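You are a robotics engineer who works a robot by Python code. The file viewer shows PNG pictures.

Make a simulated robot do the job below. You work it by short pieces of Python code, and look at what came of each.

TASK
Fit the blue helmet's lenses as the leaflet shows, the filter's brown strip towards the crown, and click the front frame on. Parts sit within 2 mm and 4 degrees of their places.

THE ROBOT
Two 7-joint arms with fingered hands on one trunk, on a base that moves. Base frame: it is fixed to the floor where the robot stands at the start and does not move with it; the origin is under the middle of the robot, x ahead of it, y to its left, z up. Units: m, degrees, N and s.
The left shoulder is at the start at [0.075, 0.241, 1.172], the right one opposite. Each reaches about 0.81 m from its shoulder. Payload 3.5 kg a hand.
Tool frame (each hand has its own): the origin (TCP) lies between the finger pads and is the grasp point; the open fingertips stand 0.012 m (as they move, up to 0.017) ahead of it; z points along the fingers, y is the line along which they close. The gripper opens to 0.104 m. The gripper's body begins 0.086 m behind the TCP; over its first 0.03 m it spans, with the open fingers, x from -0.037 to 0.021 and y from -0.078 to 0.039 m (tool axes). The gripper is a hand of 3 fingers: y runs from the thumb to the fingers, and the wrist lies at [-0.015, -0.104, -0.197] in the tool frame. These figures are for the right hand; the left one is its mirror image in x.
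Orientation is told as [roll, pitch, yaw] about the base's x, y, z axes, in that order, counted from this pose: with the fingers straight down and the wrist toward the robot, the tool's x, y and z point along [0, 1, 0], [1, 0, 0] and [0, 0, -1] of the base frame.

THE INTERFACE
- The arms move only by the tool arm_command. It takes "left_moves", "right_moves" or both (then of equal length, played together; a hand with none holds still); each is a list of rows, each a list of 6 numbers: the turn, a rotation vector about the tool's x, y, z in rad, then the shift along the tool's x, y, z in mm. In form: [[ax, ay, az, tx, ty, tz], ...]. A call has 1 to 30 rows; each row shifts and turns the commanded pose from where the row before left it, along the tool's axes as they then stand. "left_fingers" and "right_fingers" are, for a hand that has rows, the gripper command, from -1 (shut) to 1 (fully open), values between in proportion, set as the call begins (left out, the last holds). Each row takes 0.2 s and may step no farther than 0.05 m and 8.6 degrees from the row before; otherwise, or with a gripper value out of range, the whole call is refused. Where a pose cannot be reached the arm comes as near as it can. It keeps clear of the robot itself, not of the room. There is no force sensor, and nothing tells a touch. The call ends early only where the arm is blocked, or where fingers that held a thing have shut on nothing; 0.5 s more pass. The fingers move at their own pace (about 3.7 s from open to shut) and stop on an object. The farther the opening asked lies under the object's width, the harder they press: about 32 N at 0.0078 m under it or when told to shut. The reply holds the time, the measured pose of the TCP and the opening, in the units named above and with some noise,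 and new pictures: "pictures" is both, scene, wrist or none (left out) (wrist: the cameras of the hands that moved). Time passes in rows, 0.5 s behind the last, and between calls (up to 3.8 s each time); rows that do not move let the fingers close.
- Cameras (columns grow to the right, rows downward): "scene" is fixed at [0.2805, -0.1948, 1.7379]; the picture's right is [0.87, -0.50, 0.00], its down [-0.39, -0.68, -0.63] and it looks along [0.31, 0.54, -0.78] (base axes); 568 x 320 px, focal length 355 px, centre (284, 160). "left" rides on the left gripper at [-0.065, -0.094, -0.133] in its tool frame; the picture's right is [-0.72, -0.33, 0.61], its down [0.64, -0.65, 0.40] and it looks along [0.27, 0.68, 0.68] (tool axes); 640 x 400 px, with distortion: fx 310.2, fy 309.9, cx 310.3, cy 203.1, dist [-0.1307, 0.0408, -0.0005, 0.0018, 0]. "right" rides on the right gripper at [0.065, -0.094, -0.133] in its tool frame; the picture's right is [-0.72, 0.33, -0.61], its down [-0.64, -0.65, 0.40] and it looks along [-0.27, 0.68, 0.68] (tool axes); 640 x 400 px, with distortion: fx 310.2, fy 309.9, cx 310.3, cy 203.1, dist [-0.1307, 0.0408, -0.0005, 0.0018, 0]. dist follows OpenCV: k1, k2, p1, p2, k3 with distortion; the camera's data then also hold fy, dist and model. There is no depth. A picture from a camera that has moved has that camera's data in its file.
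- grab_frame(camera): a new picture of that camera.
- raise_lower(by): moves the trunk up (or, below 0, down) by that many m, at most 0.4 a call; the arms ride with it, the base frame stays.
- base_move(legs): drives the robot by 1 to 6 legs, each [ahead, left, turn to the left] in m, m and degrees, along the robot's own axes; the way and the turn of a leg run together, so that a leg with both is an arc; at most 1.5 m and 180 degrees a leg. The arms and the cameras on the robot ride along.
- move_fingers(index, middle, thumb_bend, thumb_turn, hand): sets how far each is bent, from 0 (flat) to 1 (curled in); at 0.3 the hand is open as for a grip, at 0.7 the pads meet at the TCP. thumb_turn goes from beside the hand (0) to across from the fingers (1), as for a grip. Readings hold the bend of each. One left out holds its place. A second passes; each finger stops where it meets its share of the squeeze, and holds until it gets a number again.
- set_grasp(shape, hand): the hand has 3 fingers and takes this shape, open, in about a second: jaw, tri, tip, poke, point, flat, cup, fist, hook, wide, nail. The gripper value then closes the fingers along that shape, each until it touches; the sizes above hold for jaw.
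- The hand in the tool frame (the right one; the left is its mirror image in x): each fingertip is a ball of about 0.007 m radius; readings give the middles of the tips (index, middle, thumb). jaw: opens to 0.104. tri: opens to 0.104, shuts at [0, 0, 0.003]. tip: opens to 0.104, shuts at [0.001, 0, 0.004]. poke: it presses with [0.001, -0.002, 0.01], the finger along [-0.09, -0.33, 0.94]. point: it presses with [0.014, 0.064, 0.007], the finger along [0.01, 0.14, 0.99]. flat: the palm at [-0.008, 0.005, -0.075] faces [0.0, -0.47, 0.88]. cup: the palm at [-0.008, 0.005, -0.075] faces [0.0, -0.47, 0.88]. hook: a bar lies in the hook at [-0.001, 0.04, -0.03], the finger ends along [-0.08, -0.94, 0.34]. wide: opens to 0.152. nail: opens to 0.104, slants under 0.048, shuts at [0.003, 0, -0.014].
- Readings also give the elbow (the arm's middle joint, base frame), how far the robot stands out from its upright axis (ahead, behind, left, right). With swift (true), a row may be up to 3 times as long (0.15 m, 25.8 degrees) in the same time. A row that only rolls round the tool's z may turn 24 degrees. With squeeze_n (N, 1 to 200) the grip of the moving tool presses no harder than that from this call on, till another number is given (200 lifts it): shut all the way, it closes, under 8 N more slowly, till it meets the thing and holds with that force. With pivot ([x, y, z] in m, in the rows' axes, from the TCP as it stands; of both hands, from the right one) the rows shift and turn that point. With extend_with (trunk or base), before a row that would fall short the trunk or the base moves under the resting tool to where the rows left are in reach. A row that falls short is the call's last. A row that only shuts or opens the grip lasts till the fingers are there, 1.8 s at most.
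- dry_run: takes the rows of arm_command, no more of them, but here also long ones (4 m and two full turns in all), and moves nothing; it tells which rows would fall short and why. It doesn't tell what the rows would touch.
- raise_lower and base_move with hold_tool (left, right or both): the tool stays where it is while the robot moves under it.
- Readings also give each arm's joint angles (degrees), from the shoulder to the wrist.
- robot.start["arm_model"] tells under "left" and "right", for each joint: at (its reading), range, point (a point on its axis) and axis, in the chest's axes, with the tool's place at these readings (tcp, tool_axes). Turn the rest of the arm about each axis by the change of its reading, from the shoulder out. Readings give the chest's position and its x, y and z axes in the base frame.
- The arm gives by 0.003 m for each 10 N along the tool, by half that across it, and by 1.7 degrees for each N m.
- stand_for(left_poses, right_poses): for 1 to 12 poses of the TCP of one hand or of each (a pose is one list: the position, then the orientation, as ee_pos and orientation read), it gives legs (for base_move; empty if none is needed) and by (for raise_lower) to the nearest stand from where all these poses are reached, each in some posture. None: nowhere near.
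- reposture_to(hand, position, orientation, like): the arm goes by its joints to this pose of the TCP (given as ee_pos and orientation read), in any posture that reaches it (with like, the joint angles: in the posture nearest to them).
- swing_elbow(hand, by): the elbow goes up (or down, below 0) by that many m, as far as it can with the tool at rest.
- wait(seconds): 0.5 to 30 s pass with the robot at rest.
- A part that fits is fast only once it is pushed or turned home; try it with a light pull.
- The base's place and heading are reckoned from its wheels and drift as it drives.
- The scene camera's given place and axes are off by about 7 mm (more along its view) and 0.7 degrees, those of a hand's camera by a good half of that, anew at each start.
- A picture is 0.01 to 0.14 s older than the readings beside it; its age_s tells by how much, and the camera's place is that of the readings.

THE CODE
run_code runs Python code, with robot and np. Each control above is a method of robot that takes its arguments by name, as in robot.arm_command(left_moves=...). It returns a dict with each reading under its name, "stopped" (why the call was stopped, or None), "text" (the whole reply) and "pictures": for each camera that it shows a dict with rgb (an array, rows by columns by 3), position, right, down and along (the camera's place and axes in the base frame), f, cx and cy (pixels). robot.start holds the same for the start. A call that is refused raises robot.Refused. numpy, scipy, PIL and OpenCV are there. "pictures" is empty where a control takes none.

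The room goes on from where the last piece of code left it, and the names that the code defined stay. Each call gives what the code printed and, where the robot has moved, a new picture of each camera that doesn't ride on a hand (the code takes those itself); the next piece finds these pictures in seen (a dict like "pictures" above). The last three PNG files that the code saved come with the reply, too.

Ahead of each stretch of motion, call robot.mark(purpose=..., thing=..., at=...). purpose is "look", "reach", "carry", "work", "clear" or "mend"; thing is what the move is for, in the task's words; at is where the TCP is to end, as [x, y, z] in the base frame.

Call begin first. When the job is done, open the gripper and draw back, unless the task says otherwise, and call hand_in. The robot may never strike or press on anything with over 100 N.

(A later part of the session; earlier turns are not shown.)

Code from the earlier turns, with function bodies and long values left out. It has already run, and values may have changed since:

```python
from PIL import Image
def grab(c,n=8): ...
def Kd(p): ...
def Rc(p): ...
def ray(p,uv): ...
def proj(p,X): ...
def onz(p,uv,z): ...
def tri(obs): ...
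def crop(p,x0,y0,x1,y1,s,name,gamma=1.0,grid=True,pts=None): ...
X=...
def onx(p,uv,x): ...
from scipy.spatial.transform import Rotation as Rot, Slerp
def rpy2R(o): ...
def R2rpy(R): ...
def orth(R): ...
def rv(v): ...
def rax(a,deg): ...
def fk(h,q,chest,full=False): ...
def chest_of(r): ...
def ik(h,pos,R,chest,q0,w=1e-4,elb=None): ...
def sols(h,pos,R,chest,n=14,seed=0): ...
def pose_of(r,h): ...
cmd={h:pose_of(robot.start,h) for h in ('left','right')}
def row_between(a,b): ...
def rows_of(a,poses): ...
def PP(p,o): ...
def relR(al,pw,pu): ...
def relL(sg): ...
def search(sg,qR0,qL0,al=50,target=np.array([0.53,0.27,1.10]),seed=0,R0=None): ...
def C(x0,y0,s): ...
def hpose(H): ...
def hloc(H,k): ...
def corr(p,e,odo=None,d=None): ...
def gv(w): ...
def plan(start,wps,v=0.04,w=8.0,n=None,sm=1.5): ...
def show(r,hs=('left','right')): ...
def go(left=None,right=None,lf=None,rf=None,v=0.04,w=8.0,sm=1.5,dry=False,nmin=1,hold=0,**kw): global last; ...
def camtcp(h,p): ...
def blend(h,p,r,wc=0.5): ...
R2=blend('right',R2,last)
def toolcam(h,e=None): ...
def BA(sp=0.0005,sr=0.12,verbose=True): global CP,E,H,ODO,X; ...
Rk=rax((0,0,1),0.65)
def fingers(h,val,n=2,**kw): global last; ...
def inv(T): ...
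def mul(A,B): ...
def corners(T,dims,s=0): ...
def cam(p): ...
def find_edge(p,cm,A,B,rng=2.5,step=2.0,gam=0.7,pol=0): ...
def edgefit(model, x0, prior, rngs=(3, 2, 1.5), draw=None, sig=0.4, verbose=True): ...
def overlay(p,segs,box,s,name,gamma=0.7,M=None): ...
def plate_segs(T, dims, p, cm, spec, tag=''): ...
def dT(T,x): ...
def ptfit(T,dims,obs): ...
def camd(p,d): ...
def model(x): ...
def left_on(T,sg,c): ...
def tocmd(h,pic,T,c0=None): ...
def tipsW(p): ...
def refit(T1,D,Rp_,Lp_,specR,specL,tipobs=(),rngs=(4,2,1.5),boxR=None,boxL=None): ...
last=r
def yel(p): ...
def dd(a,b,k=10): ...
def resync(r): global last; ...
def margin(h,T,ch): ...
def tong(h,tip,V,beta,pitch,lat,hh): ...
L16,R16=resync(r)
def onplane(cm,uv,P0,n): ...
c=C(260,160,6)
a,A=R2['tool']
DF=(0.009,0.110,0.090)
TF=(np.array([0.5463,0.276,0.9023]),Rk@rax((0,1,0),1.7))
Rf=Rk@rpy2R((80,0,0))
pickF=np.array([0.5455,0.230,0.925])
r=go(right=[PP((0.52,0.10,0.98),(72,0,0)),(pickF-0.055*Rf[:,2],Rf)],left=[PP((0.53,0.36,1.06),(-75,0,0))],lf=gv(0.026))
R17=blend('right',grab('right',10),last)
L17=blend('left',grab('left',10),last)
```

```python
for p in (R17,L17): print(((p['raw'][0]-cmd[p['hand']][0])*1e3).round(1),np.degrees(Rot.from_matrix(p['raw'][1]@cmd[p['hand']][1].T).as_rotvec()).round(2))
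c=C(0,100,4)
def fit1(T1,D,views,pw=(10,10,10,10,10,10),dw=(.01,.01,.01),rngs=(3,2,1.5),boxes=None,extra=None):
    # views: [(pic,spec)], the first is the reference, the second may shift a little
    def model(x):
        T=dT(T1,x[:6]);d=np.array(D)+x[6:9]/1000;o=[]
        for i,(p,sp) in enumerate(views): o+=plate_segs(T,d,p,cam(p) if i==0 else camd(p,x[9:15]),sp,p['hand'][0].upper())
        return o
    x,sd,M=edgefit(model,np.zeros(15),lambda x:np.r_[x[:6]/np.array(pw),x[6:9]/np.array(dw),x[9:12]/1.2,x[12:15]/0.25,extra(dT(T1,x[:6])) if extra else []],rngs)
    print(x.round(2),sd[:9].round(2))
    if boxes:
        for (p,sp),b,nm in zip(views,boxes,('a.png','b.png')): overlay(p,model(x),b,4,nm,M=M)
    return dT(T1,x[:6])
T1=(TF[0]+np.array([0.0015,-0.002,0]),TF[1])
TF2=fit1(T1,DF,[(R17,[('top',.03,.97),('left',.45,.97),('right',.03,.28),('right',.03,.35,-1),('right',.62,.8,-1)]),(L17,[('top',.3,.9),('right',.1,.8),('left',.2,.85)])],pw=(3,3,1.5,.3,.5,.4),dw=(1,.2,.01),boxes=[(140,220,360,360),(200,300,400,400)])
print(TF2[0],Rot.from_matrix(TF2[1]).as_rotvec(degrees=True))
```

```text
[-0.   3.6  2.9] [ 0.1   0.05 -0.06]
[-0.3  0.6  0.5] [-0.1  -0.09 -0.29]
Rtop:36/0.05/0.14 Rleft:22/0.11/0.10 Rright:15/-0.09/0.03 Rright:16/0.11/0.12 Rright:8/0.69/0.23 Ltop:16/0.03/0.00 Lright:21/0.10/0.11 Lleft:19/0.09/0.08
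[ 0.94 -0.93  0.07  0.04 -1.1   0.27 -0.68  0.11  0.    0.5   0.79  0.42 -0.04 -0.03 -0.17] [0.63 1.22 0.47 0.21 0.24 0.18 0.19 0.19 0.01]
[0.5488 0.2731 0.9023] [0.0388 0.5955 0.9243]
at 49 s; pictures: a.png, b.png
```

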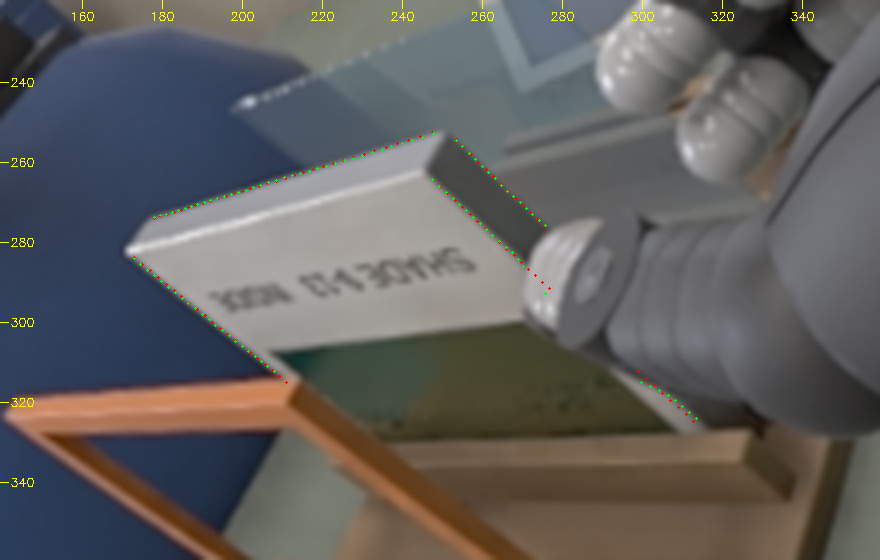

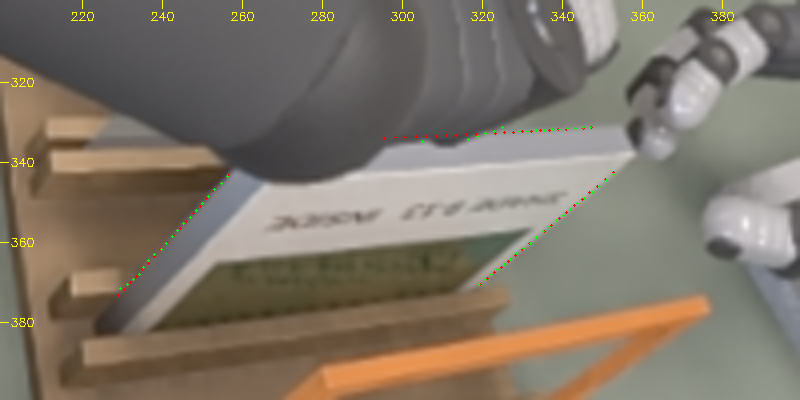

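```python
DF=(0.0083,0.110,0.090)
tr=tocmd('right',R17,mul((TF2[0],Rk),(np.array([0.0,-0.0455,0.021]),rpy2R((80,0,0)))))
r=go(right=[tr],v=0.02)
r=fingers('right',-1,n=2,squeeze_n=22)
R18=blend('right',grab('right',8),last);L18=blend('left',grab('left',8),last)
crop(R18,100,150,400,400,4,'a.png',gamma=0.7);crop(L18,200,270,480,400,5,'b.png',gamma=0.7)
```

```text
5 rows t 50.3 stopped None
  right [0.5479 0.2251 0.924 ] [80.0, 0.0, 0.5] err mm [-1.4 -0.9  2. ] deg [ 0.   0.  -0.2] w 0.0183 q [59.1, 16.6, -72.0, 74.2, -143.9, 2.1, -79.6] 
    tips [[0.0059, 0.0168, 0.0042], [-0.0106, 0.0165, 0.004], [0.0002, -0.018, 0.0032]] bend [0.63, 0.63, 0.63, 1.0]
t 51.7 stopped None
  right [0.5487 0.2271 0.9246] [80.1, -0.1, 0.5] err mm [-0.6  1.1  2.6] deg [ 0.2 -0.1 -0.2] w 0.0039 q [59.1, 16.5, -71.9, 74.3, -144.0, 2.1, -79.6] 
    tips [[0.0026, 0.0089, 0.0045], [-0.0107, 0.0089, 0.0037], [-0.0003, -0.0091, 0.0037]] bend [0.69, 0.68, 0.69, 1.0]
at 52 s; pictures: scene, a.png, b.png
```

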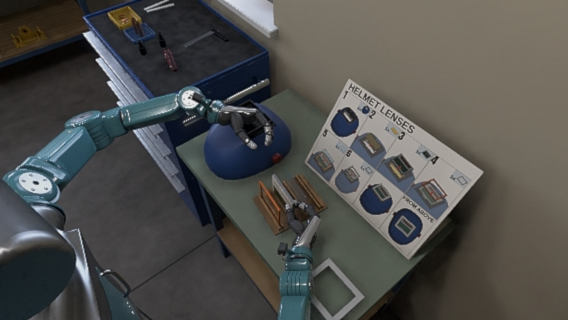

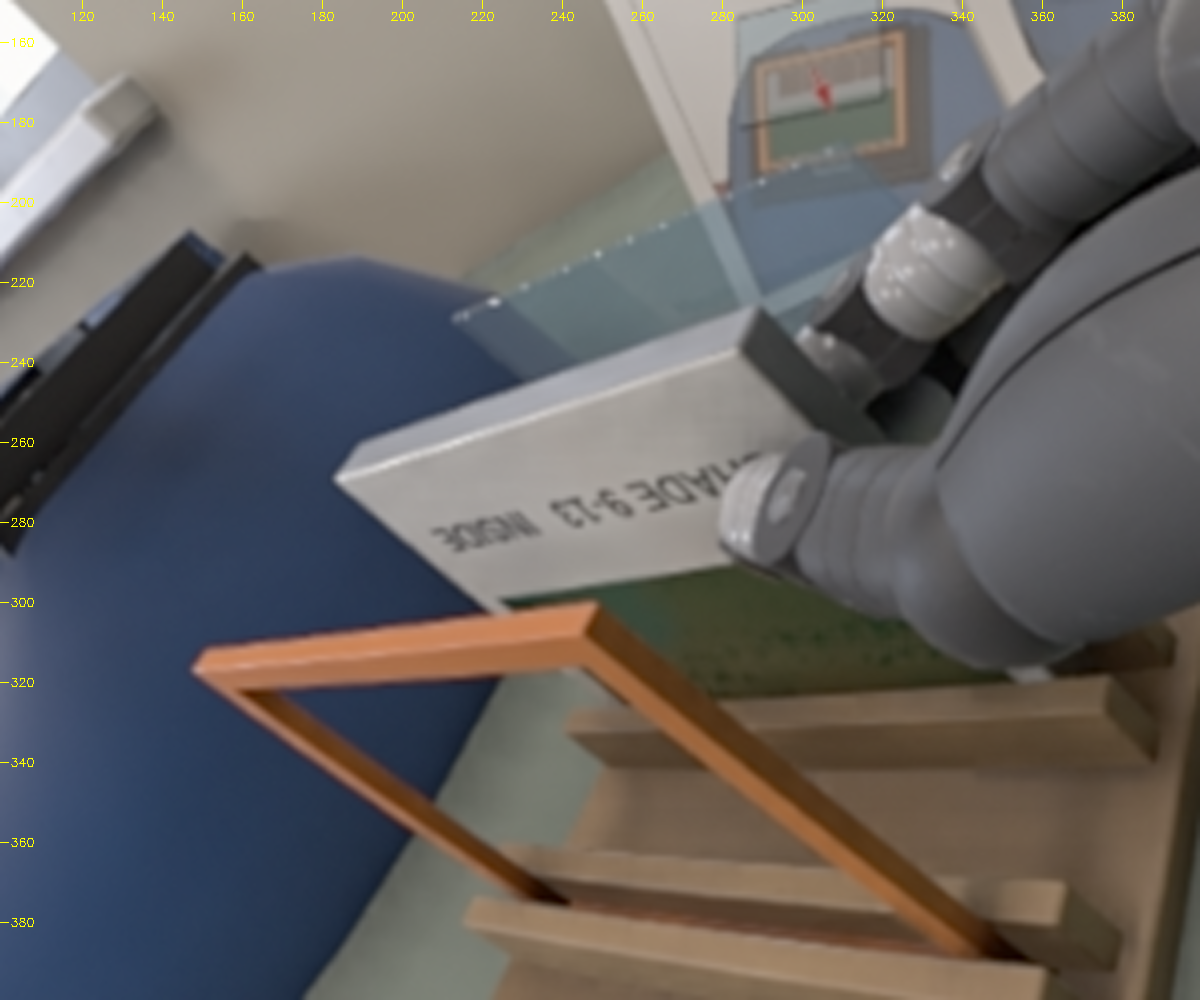

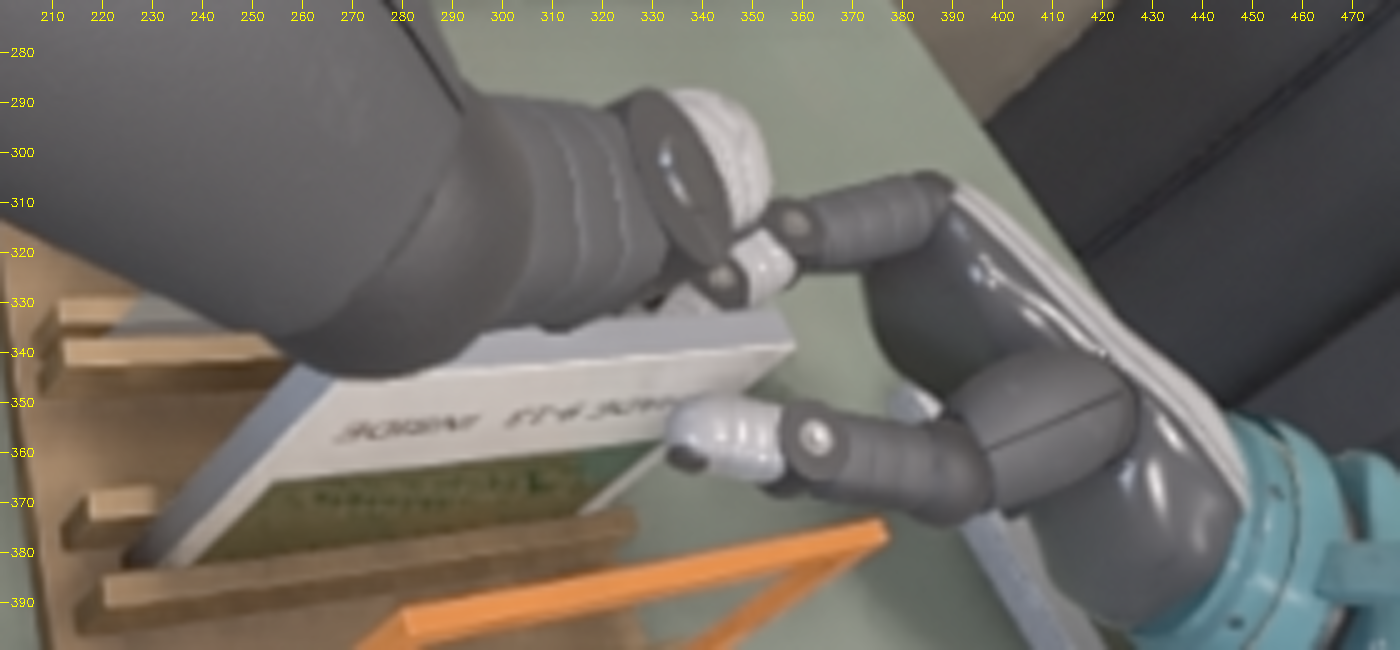

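```python
spF=[('top',.03,.97),('left',.45,.97),('right',.03,.3,-1),('right',.03,.12)]
G0=mul(inv(R18['tool']),fit1(TF2,DF,[(R18,spF)],pw=(2,2,2,1,1,1)))
def rel(G,G0): D=mul(inv(G0),G);return np.r_[D[0]*1e3,Rot.from_matrix(D[1]).as_rotvec(degrees=True)].round(2)
r=go(right=[(cmd['right'][0]+[0,0,0.009],cmd['right'][1])],v=0.006)
R19=blend('right',grab('right',8),last)
G1=mul(inv(R19['tool']),fit1(mul(R19['tool'],G0),DF,[(R19,spF)],pw=(3,3,3,3,3,3),rngs=(6,3,1.5)));print(rel(G1,G0))
r=robot.wait(seconds=2);last=r;show(r,['right'])
R20=blend('right',grab('right',8),last)
G2=mul(inv(R20['tool']),fit1(mul(R20['tool'],G1),DF,[(R20,spF)],pw=(3,3,3,3,3,3),rngs=(4,3,1.5),boxes=[(140,180,400,400)]));print(rel(G2,G0))
Image.fromarray(np.hstack([dd(R19,R18,4),dd(R20,R19,4)])).save('b.png')
```

```text
Rtop:50/0.00/0.10 Rleft:25/0.01/0.09 Rright:15/0.21/0.10 Rright:6/-0.10/0.05
[ 0.03  0.67 -0.95  0.47 -0.62  0.41 -0.   -0.   -0.    0.    0.    0.    0.    0.    0.  ] [0.78 1.24 0.48 0.29 0.55 0.28 0.01 0.01 0.01]
4 rows t 53.0 stopped None
  right [0.5477 0.2255 0.9327] [80.1, 0.0, 0.5] err mm [-1.6 -0.5  1.7] deg [ 0.1  0.  -0.2] w 0.0035 q [59.1, 16.9, -70.9, 75.9, -144.1, 3.8, -79.7] 
    tips [[0.0026, 0.0089, 0.0045], [-0.0107, 0.0089, 0.0037], [-0.0003, -0.0091, 0.0037]] bend [0.69, 0.68, 0.69, 1.0]
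Rtop:21/-0.08/0.45 Rleft:27/0.01/0.06 Rright:15/-0.06/0.21 Rright:6/0.03/0.14
[ 0.95 -2.74 -4.7  -4.09  0.9   0.66  0.    0.   -0.    0.    0.    0.    0.    0.    0.  ] [1.06 1.7  0.73 0.33 0.62 0.39 0.01 0.01 0.01]
[ 0.95 -2.74 -4.7  -4.09  0.9   0.66]
t 55.0 stopped None
  right [0.5477 0.2255 0.9324] [80.0, 0.1, 0.5] err mm [-1.6 -0.5  1.4] deg [ 0.   0.1 -0.2] w 0.0033 q [59.2, 16.9, -71.0, 75.8, -143.9, 3.8, -79.6] 
    tips [[0.0079, 0.0083, 0.0041], [-0.0116, 0.0092, 0.0041], [0.0002, -0.009, 0.0033]] bend [0.69, 0.69, 0.68, 1.0]
Rtop:23/0.04/0.79 Rleft:27/0.03/0.05 Rright:17/-0.15/0.23 Rright:5/0.26/0.43
[-1.18 -1.52  0.94 -0.75 -0.76  0.01  0.    0.    0.    0.    0.    0.    0.    0.    0.  ] [1.12 1.79 0.62 0.36 0.65 0.4  0.01 0.01 0.01]
[-0.19 -4.2  -3.64 -4.84  0.13  0.7 ]
at 55 s; pictures: scene, a.png, b.png
```

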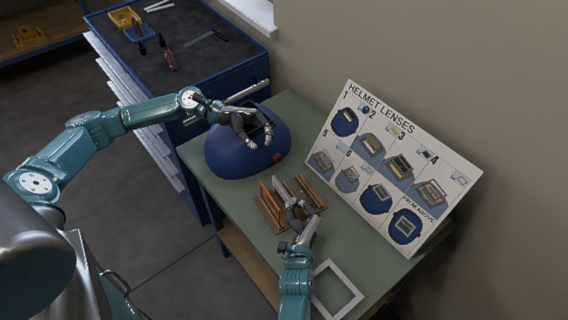

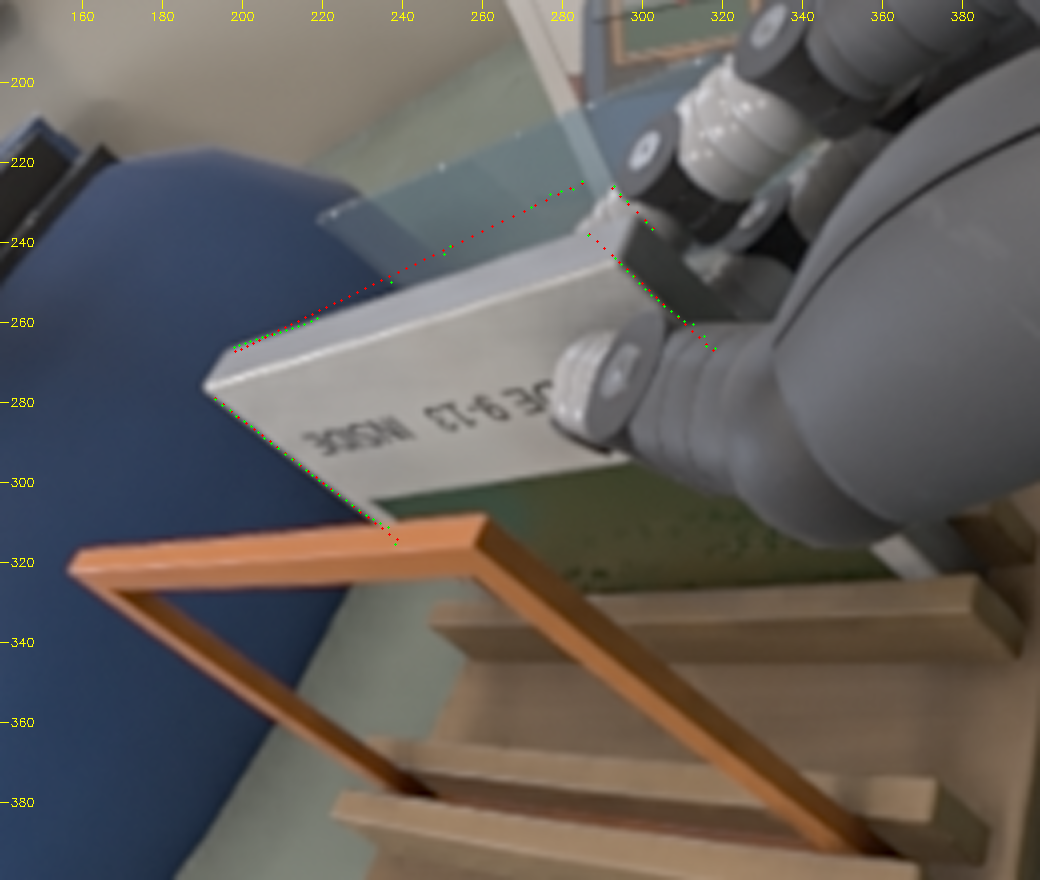

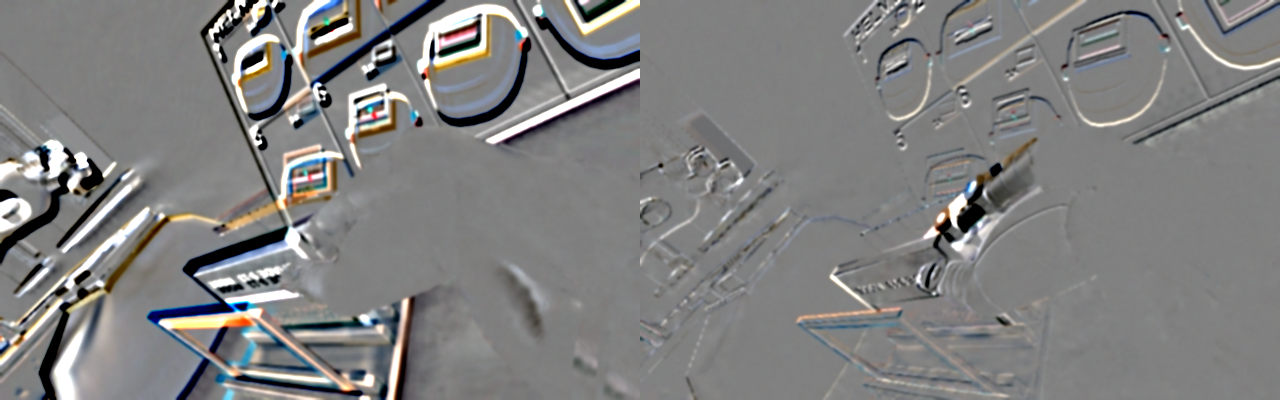

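```python
L20=blend('left',grab('left',8),last)
def side(ps,box,s,name,gamma=0.7,vert=False):
    o=[]
    for p in ps: crop(p,*box,s,name,gamma);o.append(np.array(Image.open(name)))
    Image.fromarray(np.vstack(o) if vert else np.hstack(o)).save(name)
side([L17,L18,L20],(200,290,440,400),5,'a.png',vert=True)
side([R18,R19,R20],(260,200,400,400),4,'b.png')
print(last['text'])
```

```text
time: 55.0
left_ee_pos: [0.5304, 0.3591, 1.061]
left_orientation: [-75.0, -0.1, -0.3]
left_grip_width: 0.0253
left_shape: jaw
left_bend: [0.6, 0.6, 0.61, 1.0]
left_fingertips: [[-0.0066, 0.0197, 0.0039], [0.012, 0.02, 0.0043], [0.0002, -0.0213, 0.0028]]
left_joint angles: [50.1, 60.1, -36.0, 90.7, 127.4, -40.1, 20.4]
left_elbow: [0.1562, 0.6128, 1.0646]
right_ee_pos: [0.5477, 0.2255, 0.9324]
right_orientation: [80.0, 0.1, 0.5]
right_grip_width: 0.0033
right_shape: jaw
right_bend: [0.69, 0.69, 0.68, 1.0]
right_fingertips: [[0.0079, 0.0083, 0.0041], [-0.0116, 0.0092, 0.0041], [0.0002, -0.009, 0.0033]]
right_joint angles: [59.2, 16.9, -71.0, 75.8, -143.9, 3.8, -79.6]
right_elbow: [0.2662, -0.1818, 0.9914]
trunk travel left (down, up): [-0.269, 0.485]
robot x, y, heading: [-0.0411, 0.1212, 0.3]
stands out: [0.644, 0.24, 0.565, 0.376]
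chest position: [0.0106, 0.1199, 1.1756]
chest axes: [[0.9882, 0.0038, -0.1533], [-0.0038, 1.0, 0.0], [0.1533, 0.0006, 0.9882]]
at 55 s; pictures: a.png, b.png
```

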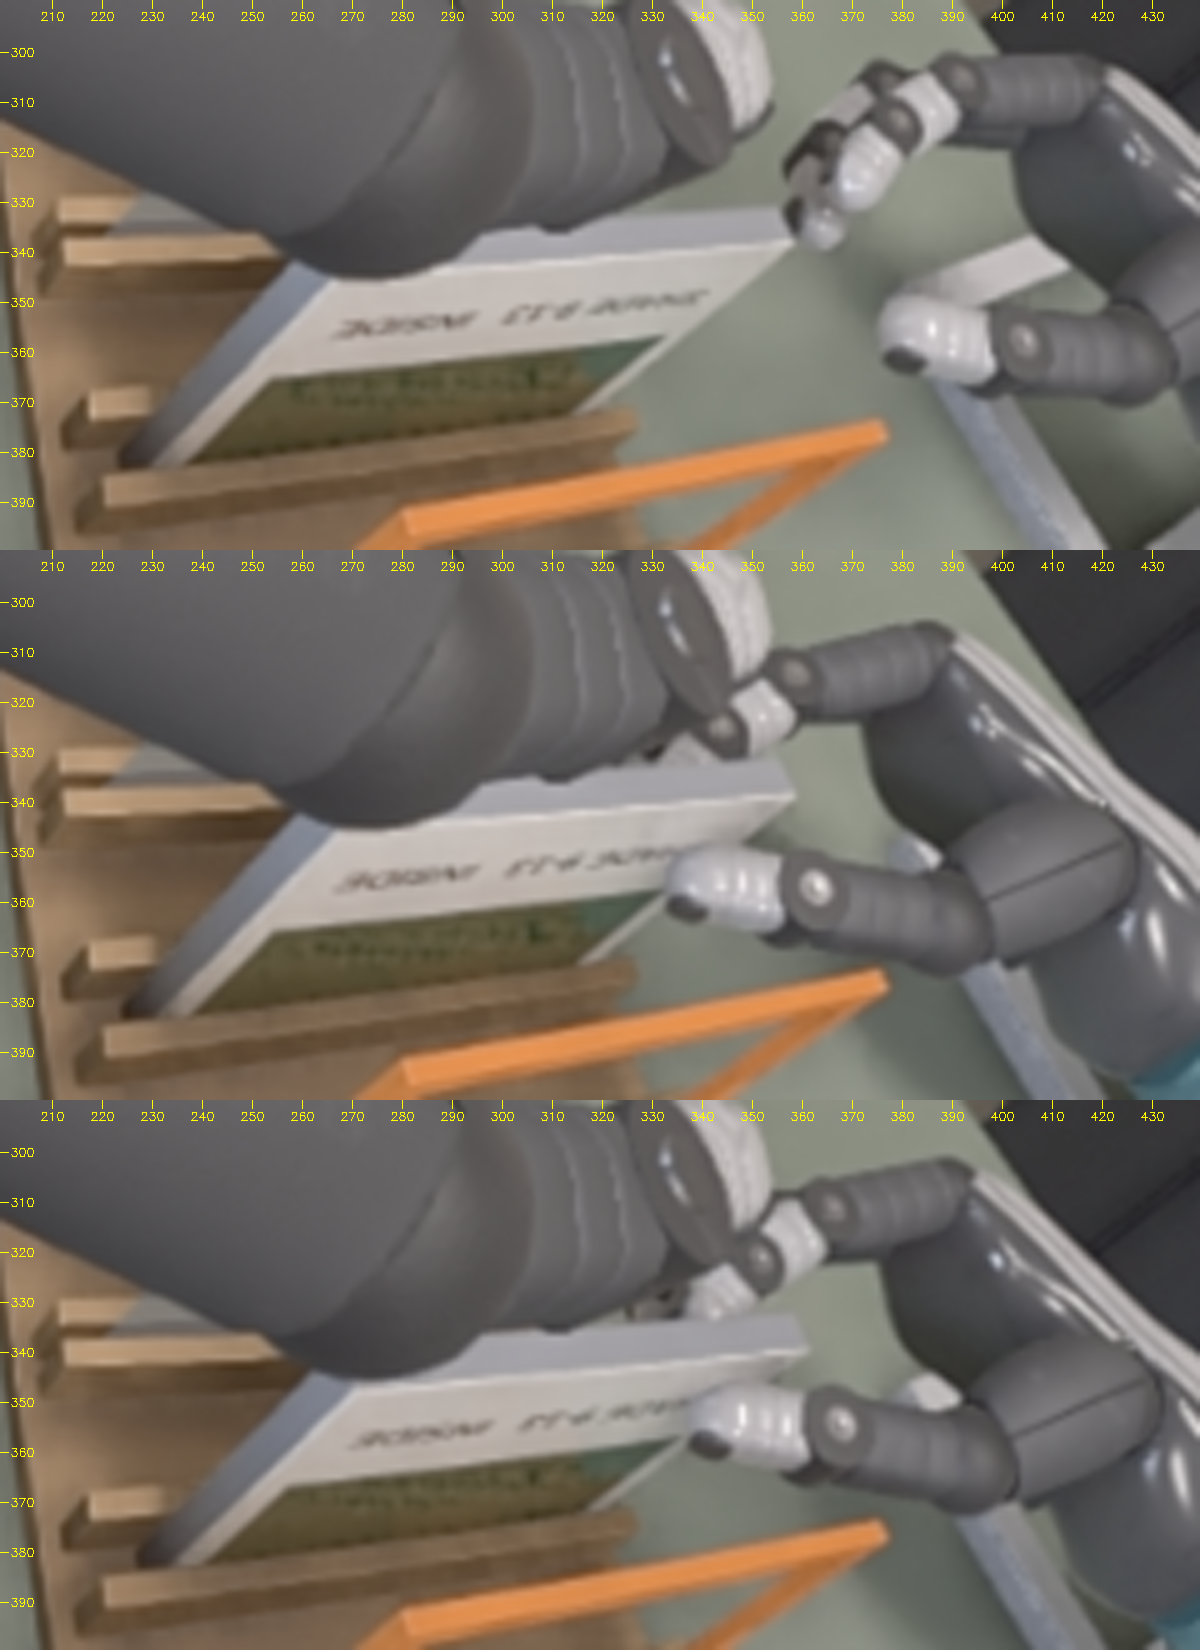

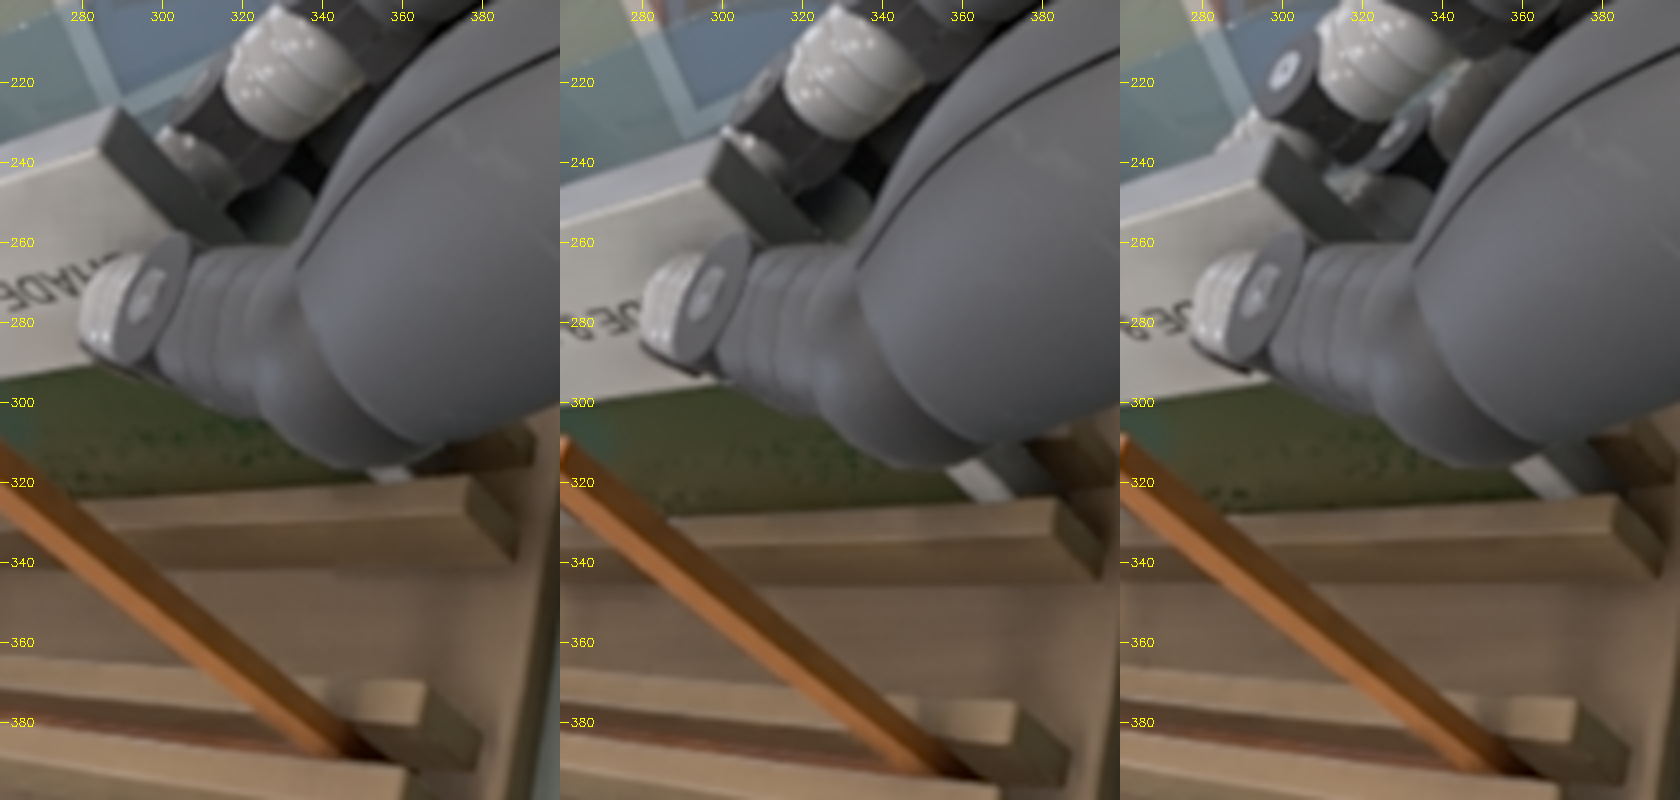

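```python
r=fingers('right',-1,n=3,squeeze_n=200)
R21=blend('right',grab('right',6),last);L21=blend('left',grab('left',6),last)
r=go(right=[(cmd['right'][0]+[0,0,0.004],cmd['right'][1])],v=0.003)
R22=blend('right',grab('right',6),last);L22=blend('left',grab('left',6),last)
side([L20,L21,L22],(200,290,440,400),5,'a.png',vert=True)
side([R20,R21,R22],(260,200,400,400),4,'b.png')
```

```text
t 55.6 stopped None
  right [0.548  0.2254 0.9327] [80.0, 0.0, 0.5] err mm [-1.3 -0.6  1.7] deg [ 0.   0.  -0.2] w 0.0028 q [59.2, 16.9, -71.0, 75.8, -143.9, 3.8, -79.6] 
    tips [[0.0069, 0.0079, 0.0039], [-0.0116, 0.0092, 0.0041], [0.0002, -0.009, 0.0033]] bend [0.69, 0.69, 0.69, 1.0]
3 rows t 56.4 stopped None
  right [0.5468 0.226  0.9345] [80.0, 0.0, 0.5] err mm [-2.5 -0.  -0.5] deg [ 0.   0.  -0.2] w 0.0028 q [59.1, 17.1, -70.6, 76.6, -144.0, 4.5, -79.7] 
    tips [[0.0081, 0.0076, 0.0043], [-0.0107, 0.0087, 0.0043], [0.0002, -0.009, 0.0033]] bend [0.7, 0.69, 0.69, 1.0]
at 56 s; pictures: scene, a.png, b.png
```

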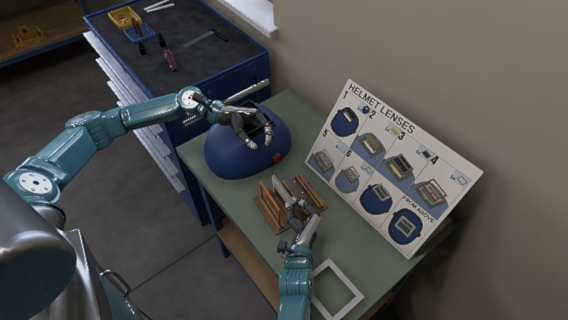

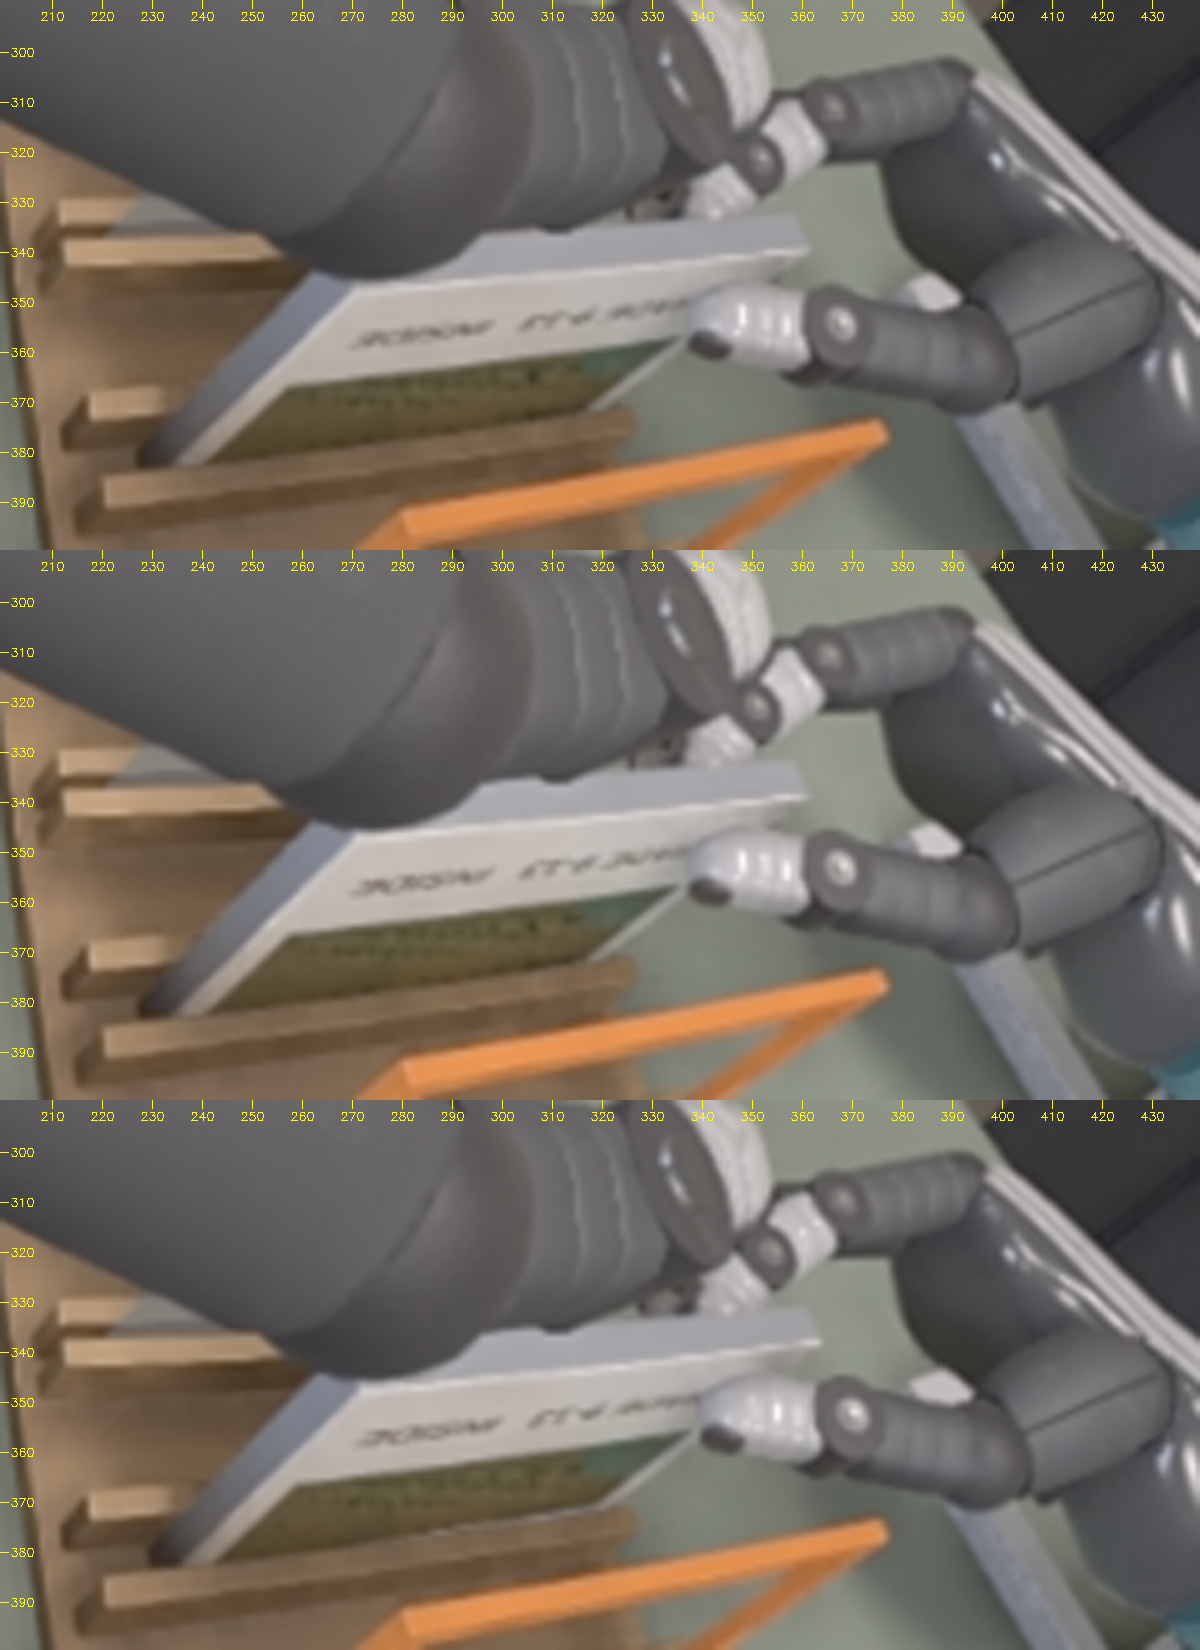

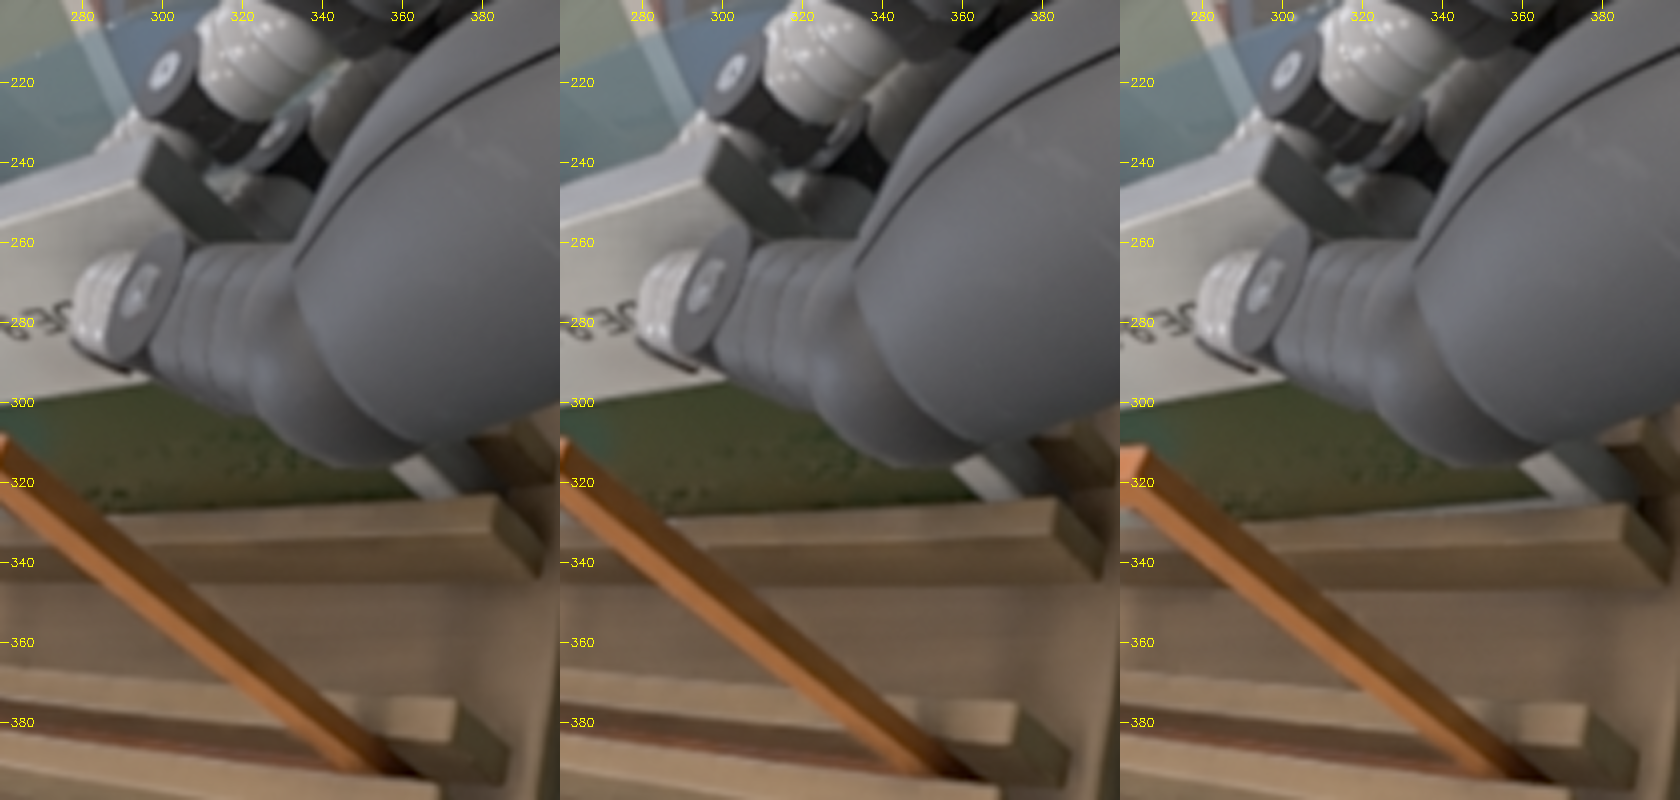

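```python
spL=[('top',.3,.55),('top',.2,.9,-1),('right',.45,.8),('left',.2,.85),('left',.2,.85,-1)]
spF=[('top',.03,.85),('top',.03,.95,-1),('left',.45,.97),('right',.03,.2,-1),('right',.03,.12)]
import io,contextlib
Ls=[]
for p in (L18,L20,L21,L22):
    q=dict(L17);q['f32']=p['f32'];Ls.append(q)
T=TF2
for Rp_,Lp_ in zip((R18,R20,R21,R22),Ls):
    if Rp_ is R20: T=(T[0]+np.array([-0.001,-0.003,0]),T[1])
    T=fit1(T,DF,[(Lp_,spL),(Rp_,spF)],pw=(3,3,3,2,2,2),rngs=(4,3,1.5),boxes=[(200,300,400,400),(140,180,400,400)])
    print('==>',rel(T,TF2),'tips',((tipsW(Rp_)-T[0])@T[1]*1e3).round(1).tolist(),Rp_['raw'][0])
```

```text
Ltop:6/-0.47/0.19 Ltop:28/0.81/0.25 Lright:8/-0.10/0.02 Lleft:19/-0.28/0.08 Lleft:20/0.06/0.09 Rtop:41/-0.07/0.08 Rtop:22/0.10/0.08 Rleft:25/-0.04/0.04 Rright:12/-0.04/0.12 Rright:6/-0.00/0.05
[ 1.35  1.2  -1.63  0.56 -0.53  1.18 -0.   -0.   -0.    1.2  -1.29 -0.97 -0.17 -0.04 -0.21] [0.51 0.93 0.99 0.33 0.37 0.2  0.01 0.01 0.01]
==> [ 1.35  1.2  -1.63  0.56 -0.53  1.18] tips [[6.0, -42.8, 24.7], [5.9, -46.0, 11.8], [-12.0, -43.7, 22.0]] [0.548  0.2268 0.924 ]
Ltop:10/0.03/0.30 Ltop:29/0.01/0.21 Lright:9/-0.22/0.01 Lleft:18/-0.20/0.14 Lleft:19/0.01/0.10 Rtop:42/-0.09/0.10 Rtop:32/0.11/0.08 Rleft:27/0.01/0.07 Rright:9/-0.07/0.09 Rright:6/-0.11/0.05
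[ 0.66 -0.23  1.68 -0.41 -1.66  0.12 -0.   -0.    0.    1.1  -0.49 -0.62 -0.13  0.04 -0.07] [0.47 0.93 0.99 0.33 0.36 0.19 0.01 0.01 0.01]
==> [ 0.95 -2.02  0.04  0.16 -2.2   1.29] tips [[6.7, -39.5, 36.2], [6.9, -43.0, 17.0], [-10.9, -41.2, 29.3]] [0.5485 0.2271 0.9317]
Ltop:9/-0.10/0.09 Ltop:29/0.08/0.21 Lright:9/-0.13/0.08 Lleft:18/-0.19/0.12 Lleft:19/-0.04/0.12 Rtop:42/-0.11/0.10 Rtop:31/0.10/0.06 Rleft:27/0.00/0.01 Rright:7/-0.10/0.10 Rright:6/-0.03/0.05
[ 0.23 -0.15 -0.05  0.    0.44  0.14 -0.   -0.   -0.    0.9  -0.65 -0.6  -0.12  0.02 -0.1 ] [0.45 0.93 1.   0.33 0.35 0.19 0.01 0.01 0.01]
==> [ 1.18 -2.16  0.    0.16 -1.76  1.44] tips [[5.8, -39.8, 35.5], [6.6, -42.9, 17.3], [-11.3, -41.0, 29.4]] [0.5488 0.2271 0.9321]
Ltop:8/0.01/0.25 Ltop:28/0.07/0.16 Lright:9/-0.15/0.07 Lleft:18/-0.21/0.10 Lleft:19/0.07/0.07 Rtop:41/-0.12/0.07 Rtop:27/0.11/0.07 Rleft:27/-0.01/0.09 Rright:9/-0.09/0.12 Rright:6/-0.02/0.11
[-0.4  -1.21  1.87 -1.36 -0.57 -0.11 -0.   -0.    0.    1.29 -0.8  -0.78 -0.14  0.01 -0.11] [0.45 0.93 0.99 0.33 0.34 0.19 0.01 0.01 0.01]
==> [ 0.76 -3.39  1.86 -1.2  -2.34  1.3 ] tips [[5.9, -38.9, 36.4], [6.3, -41.8, 17.8], [-11.0, -40.6, 29.3]] [0.5479 0.2263 0.9327]
at 56 s; pictures: a.png, b.png
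```

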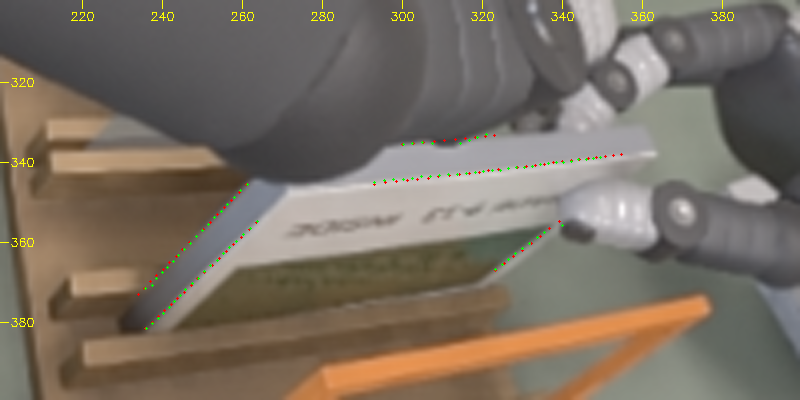

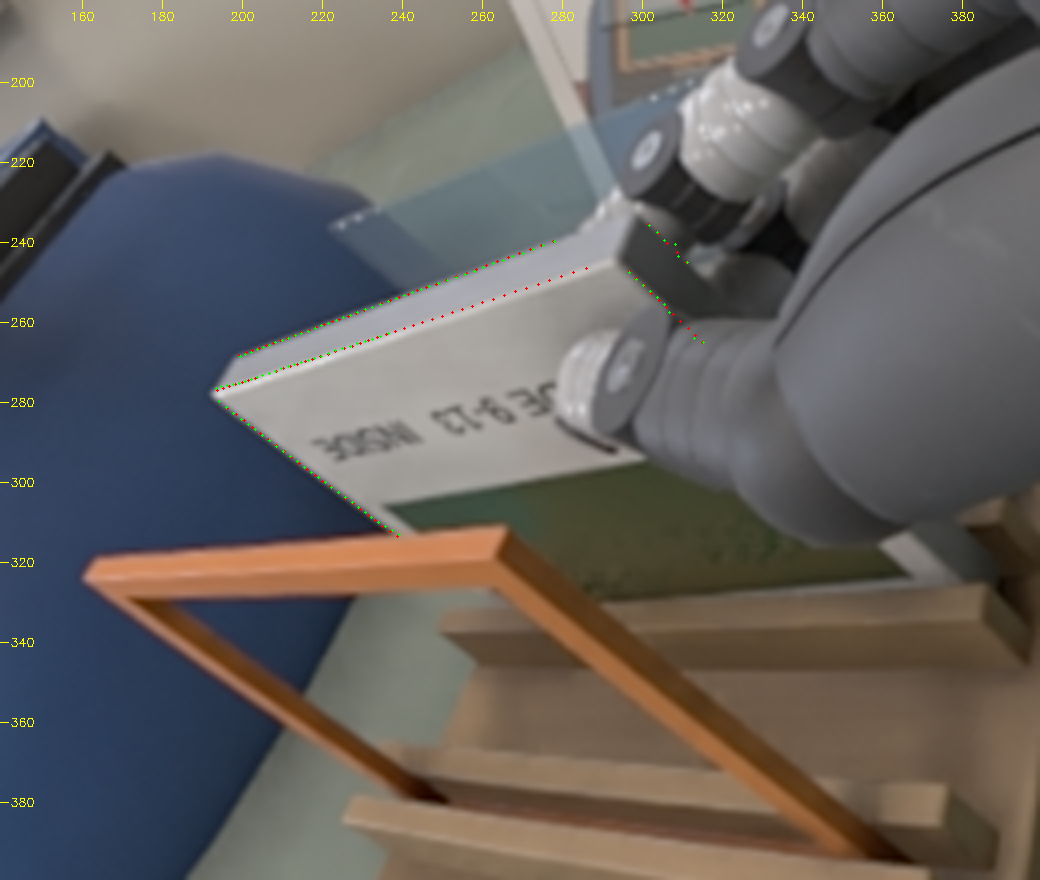

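```python
def track(p,G,lab=''):
    with contextlib.redirect_stdout(io.StringIO()):
        T=fit1(mul(p['tool'],G),DF,[(p,spF)],pw=(1,3,3,4,2,2),rngs=(5,3,1.5),boxes=[(140,180,400,400)])
    Gn=mul(inv(p['tool']),T);print(lab,'rel',rel(Gn,G),'tips',((tipsW(p)-T[0])@T[1]*1e3).round(1).tolist());return Gn
G=mul(inv(R22['tool']),T);G=track(R22,G)
r=go(right=[(cmd['right'][0]+[0.001,0,0.007],cmd['right'][1])],v=0.003)
R23=blend('right',grab('right',6),last);L23=blend('left',grab('left',6),last);G=track(R23,G)
last=robot.wait(seconds=3);show(last,['right'])
R24=blend('right',grab('right',6),last);L24=blend('left',grab('left',6),last);G=track(R24,G)
side([L22,L23,L24],(200,290,440,400),5,'b.png',vert=True)
side([R22,R23,R24],(180,200,400,400),3,'c.png')
```

```text
rel [-0.    1.35  0.55  0.27 -0.4  -0.23] tips [[6.3, -40.0, 36.0], [6.6, -43.0, 17.4], [-10.6, -41.8, 29.0]]
4 rows t 57.6 stopped None
  right [0.5498 0.2265 0.9419] [80.0, 0.1, 0.5] err mm [-0.5  0.5 -0.1] deg [ 0.   0.1 -0.2] w 0.0028 q [60.0, 17.2, -70.7, 77.0, -143.5, 5.2, -79.4] 
    tips [[0.0067, 0.0078, 0.0038], [-0.0107, 0.0087, 0.0043], [-0.0001, -0.0086, 0.0021]] bend [0.69, 0.69, 0.68, 1.0]
 rel [-0.46  0.39 -0.55 -0.08  1.42  0.51] tips [[5.7, -41.2, 35.4], [6.3, -43.5, 18.1], [-10.9, -43.4, 29.1]]
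t 60.6 stopped None
  right [0.5499 0.2265 0.9419] [80.0, 0.0, 0.5] err mm [-0.4  0.5 -0.1] deg [ 0.   0.  -0.2] w 0.0028 q [60.0, 17.2, -70.7, 76.9, -143.5, 5.1, -79.4] 
    tips [[0.0065, 0.0078, 0.0034], [-0.0107, 0.0087, 0.0043], [-0.0001, -0.0086, 0.0021]] bend [0.69, 0.69, 0.68, 1.0]
 rel [-0.25 -0.18 -0.13  0.4  -0.01 -0.13] tips [[6.0, -41.2, 35.6], [6.6, -43.2, 18.5], [-10.5, -43.1, 29.6]]
at 61 s; pictures: scene, a.png, b.png, c.png
```

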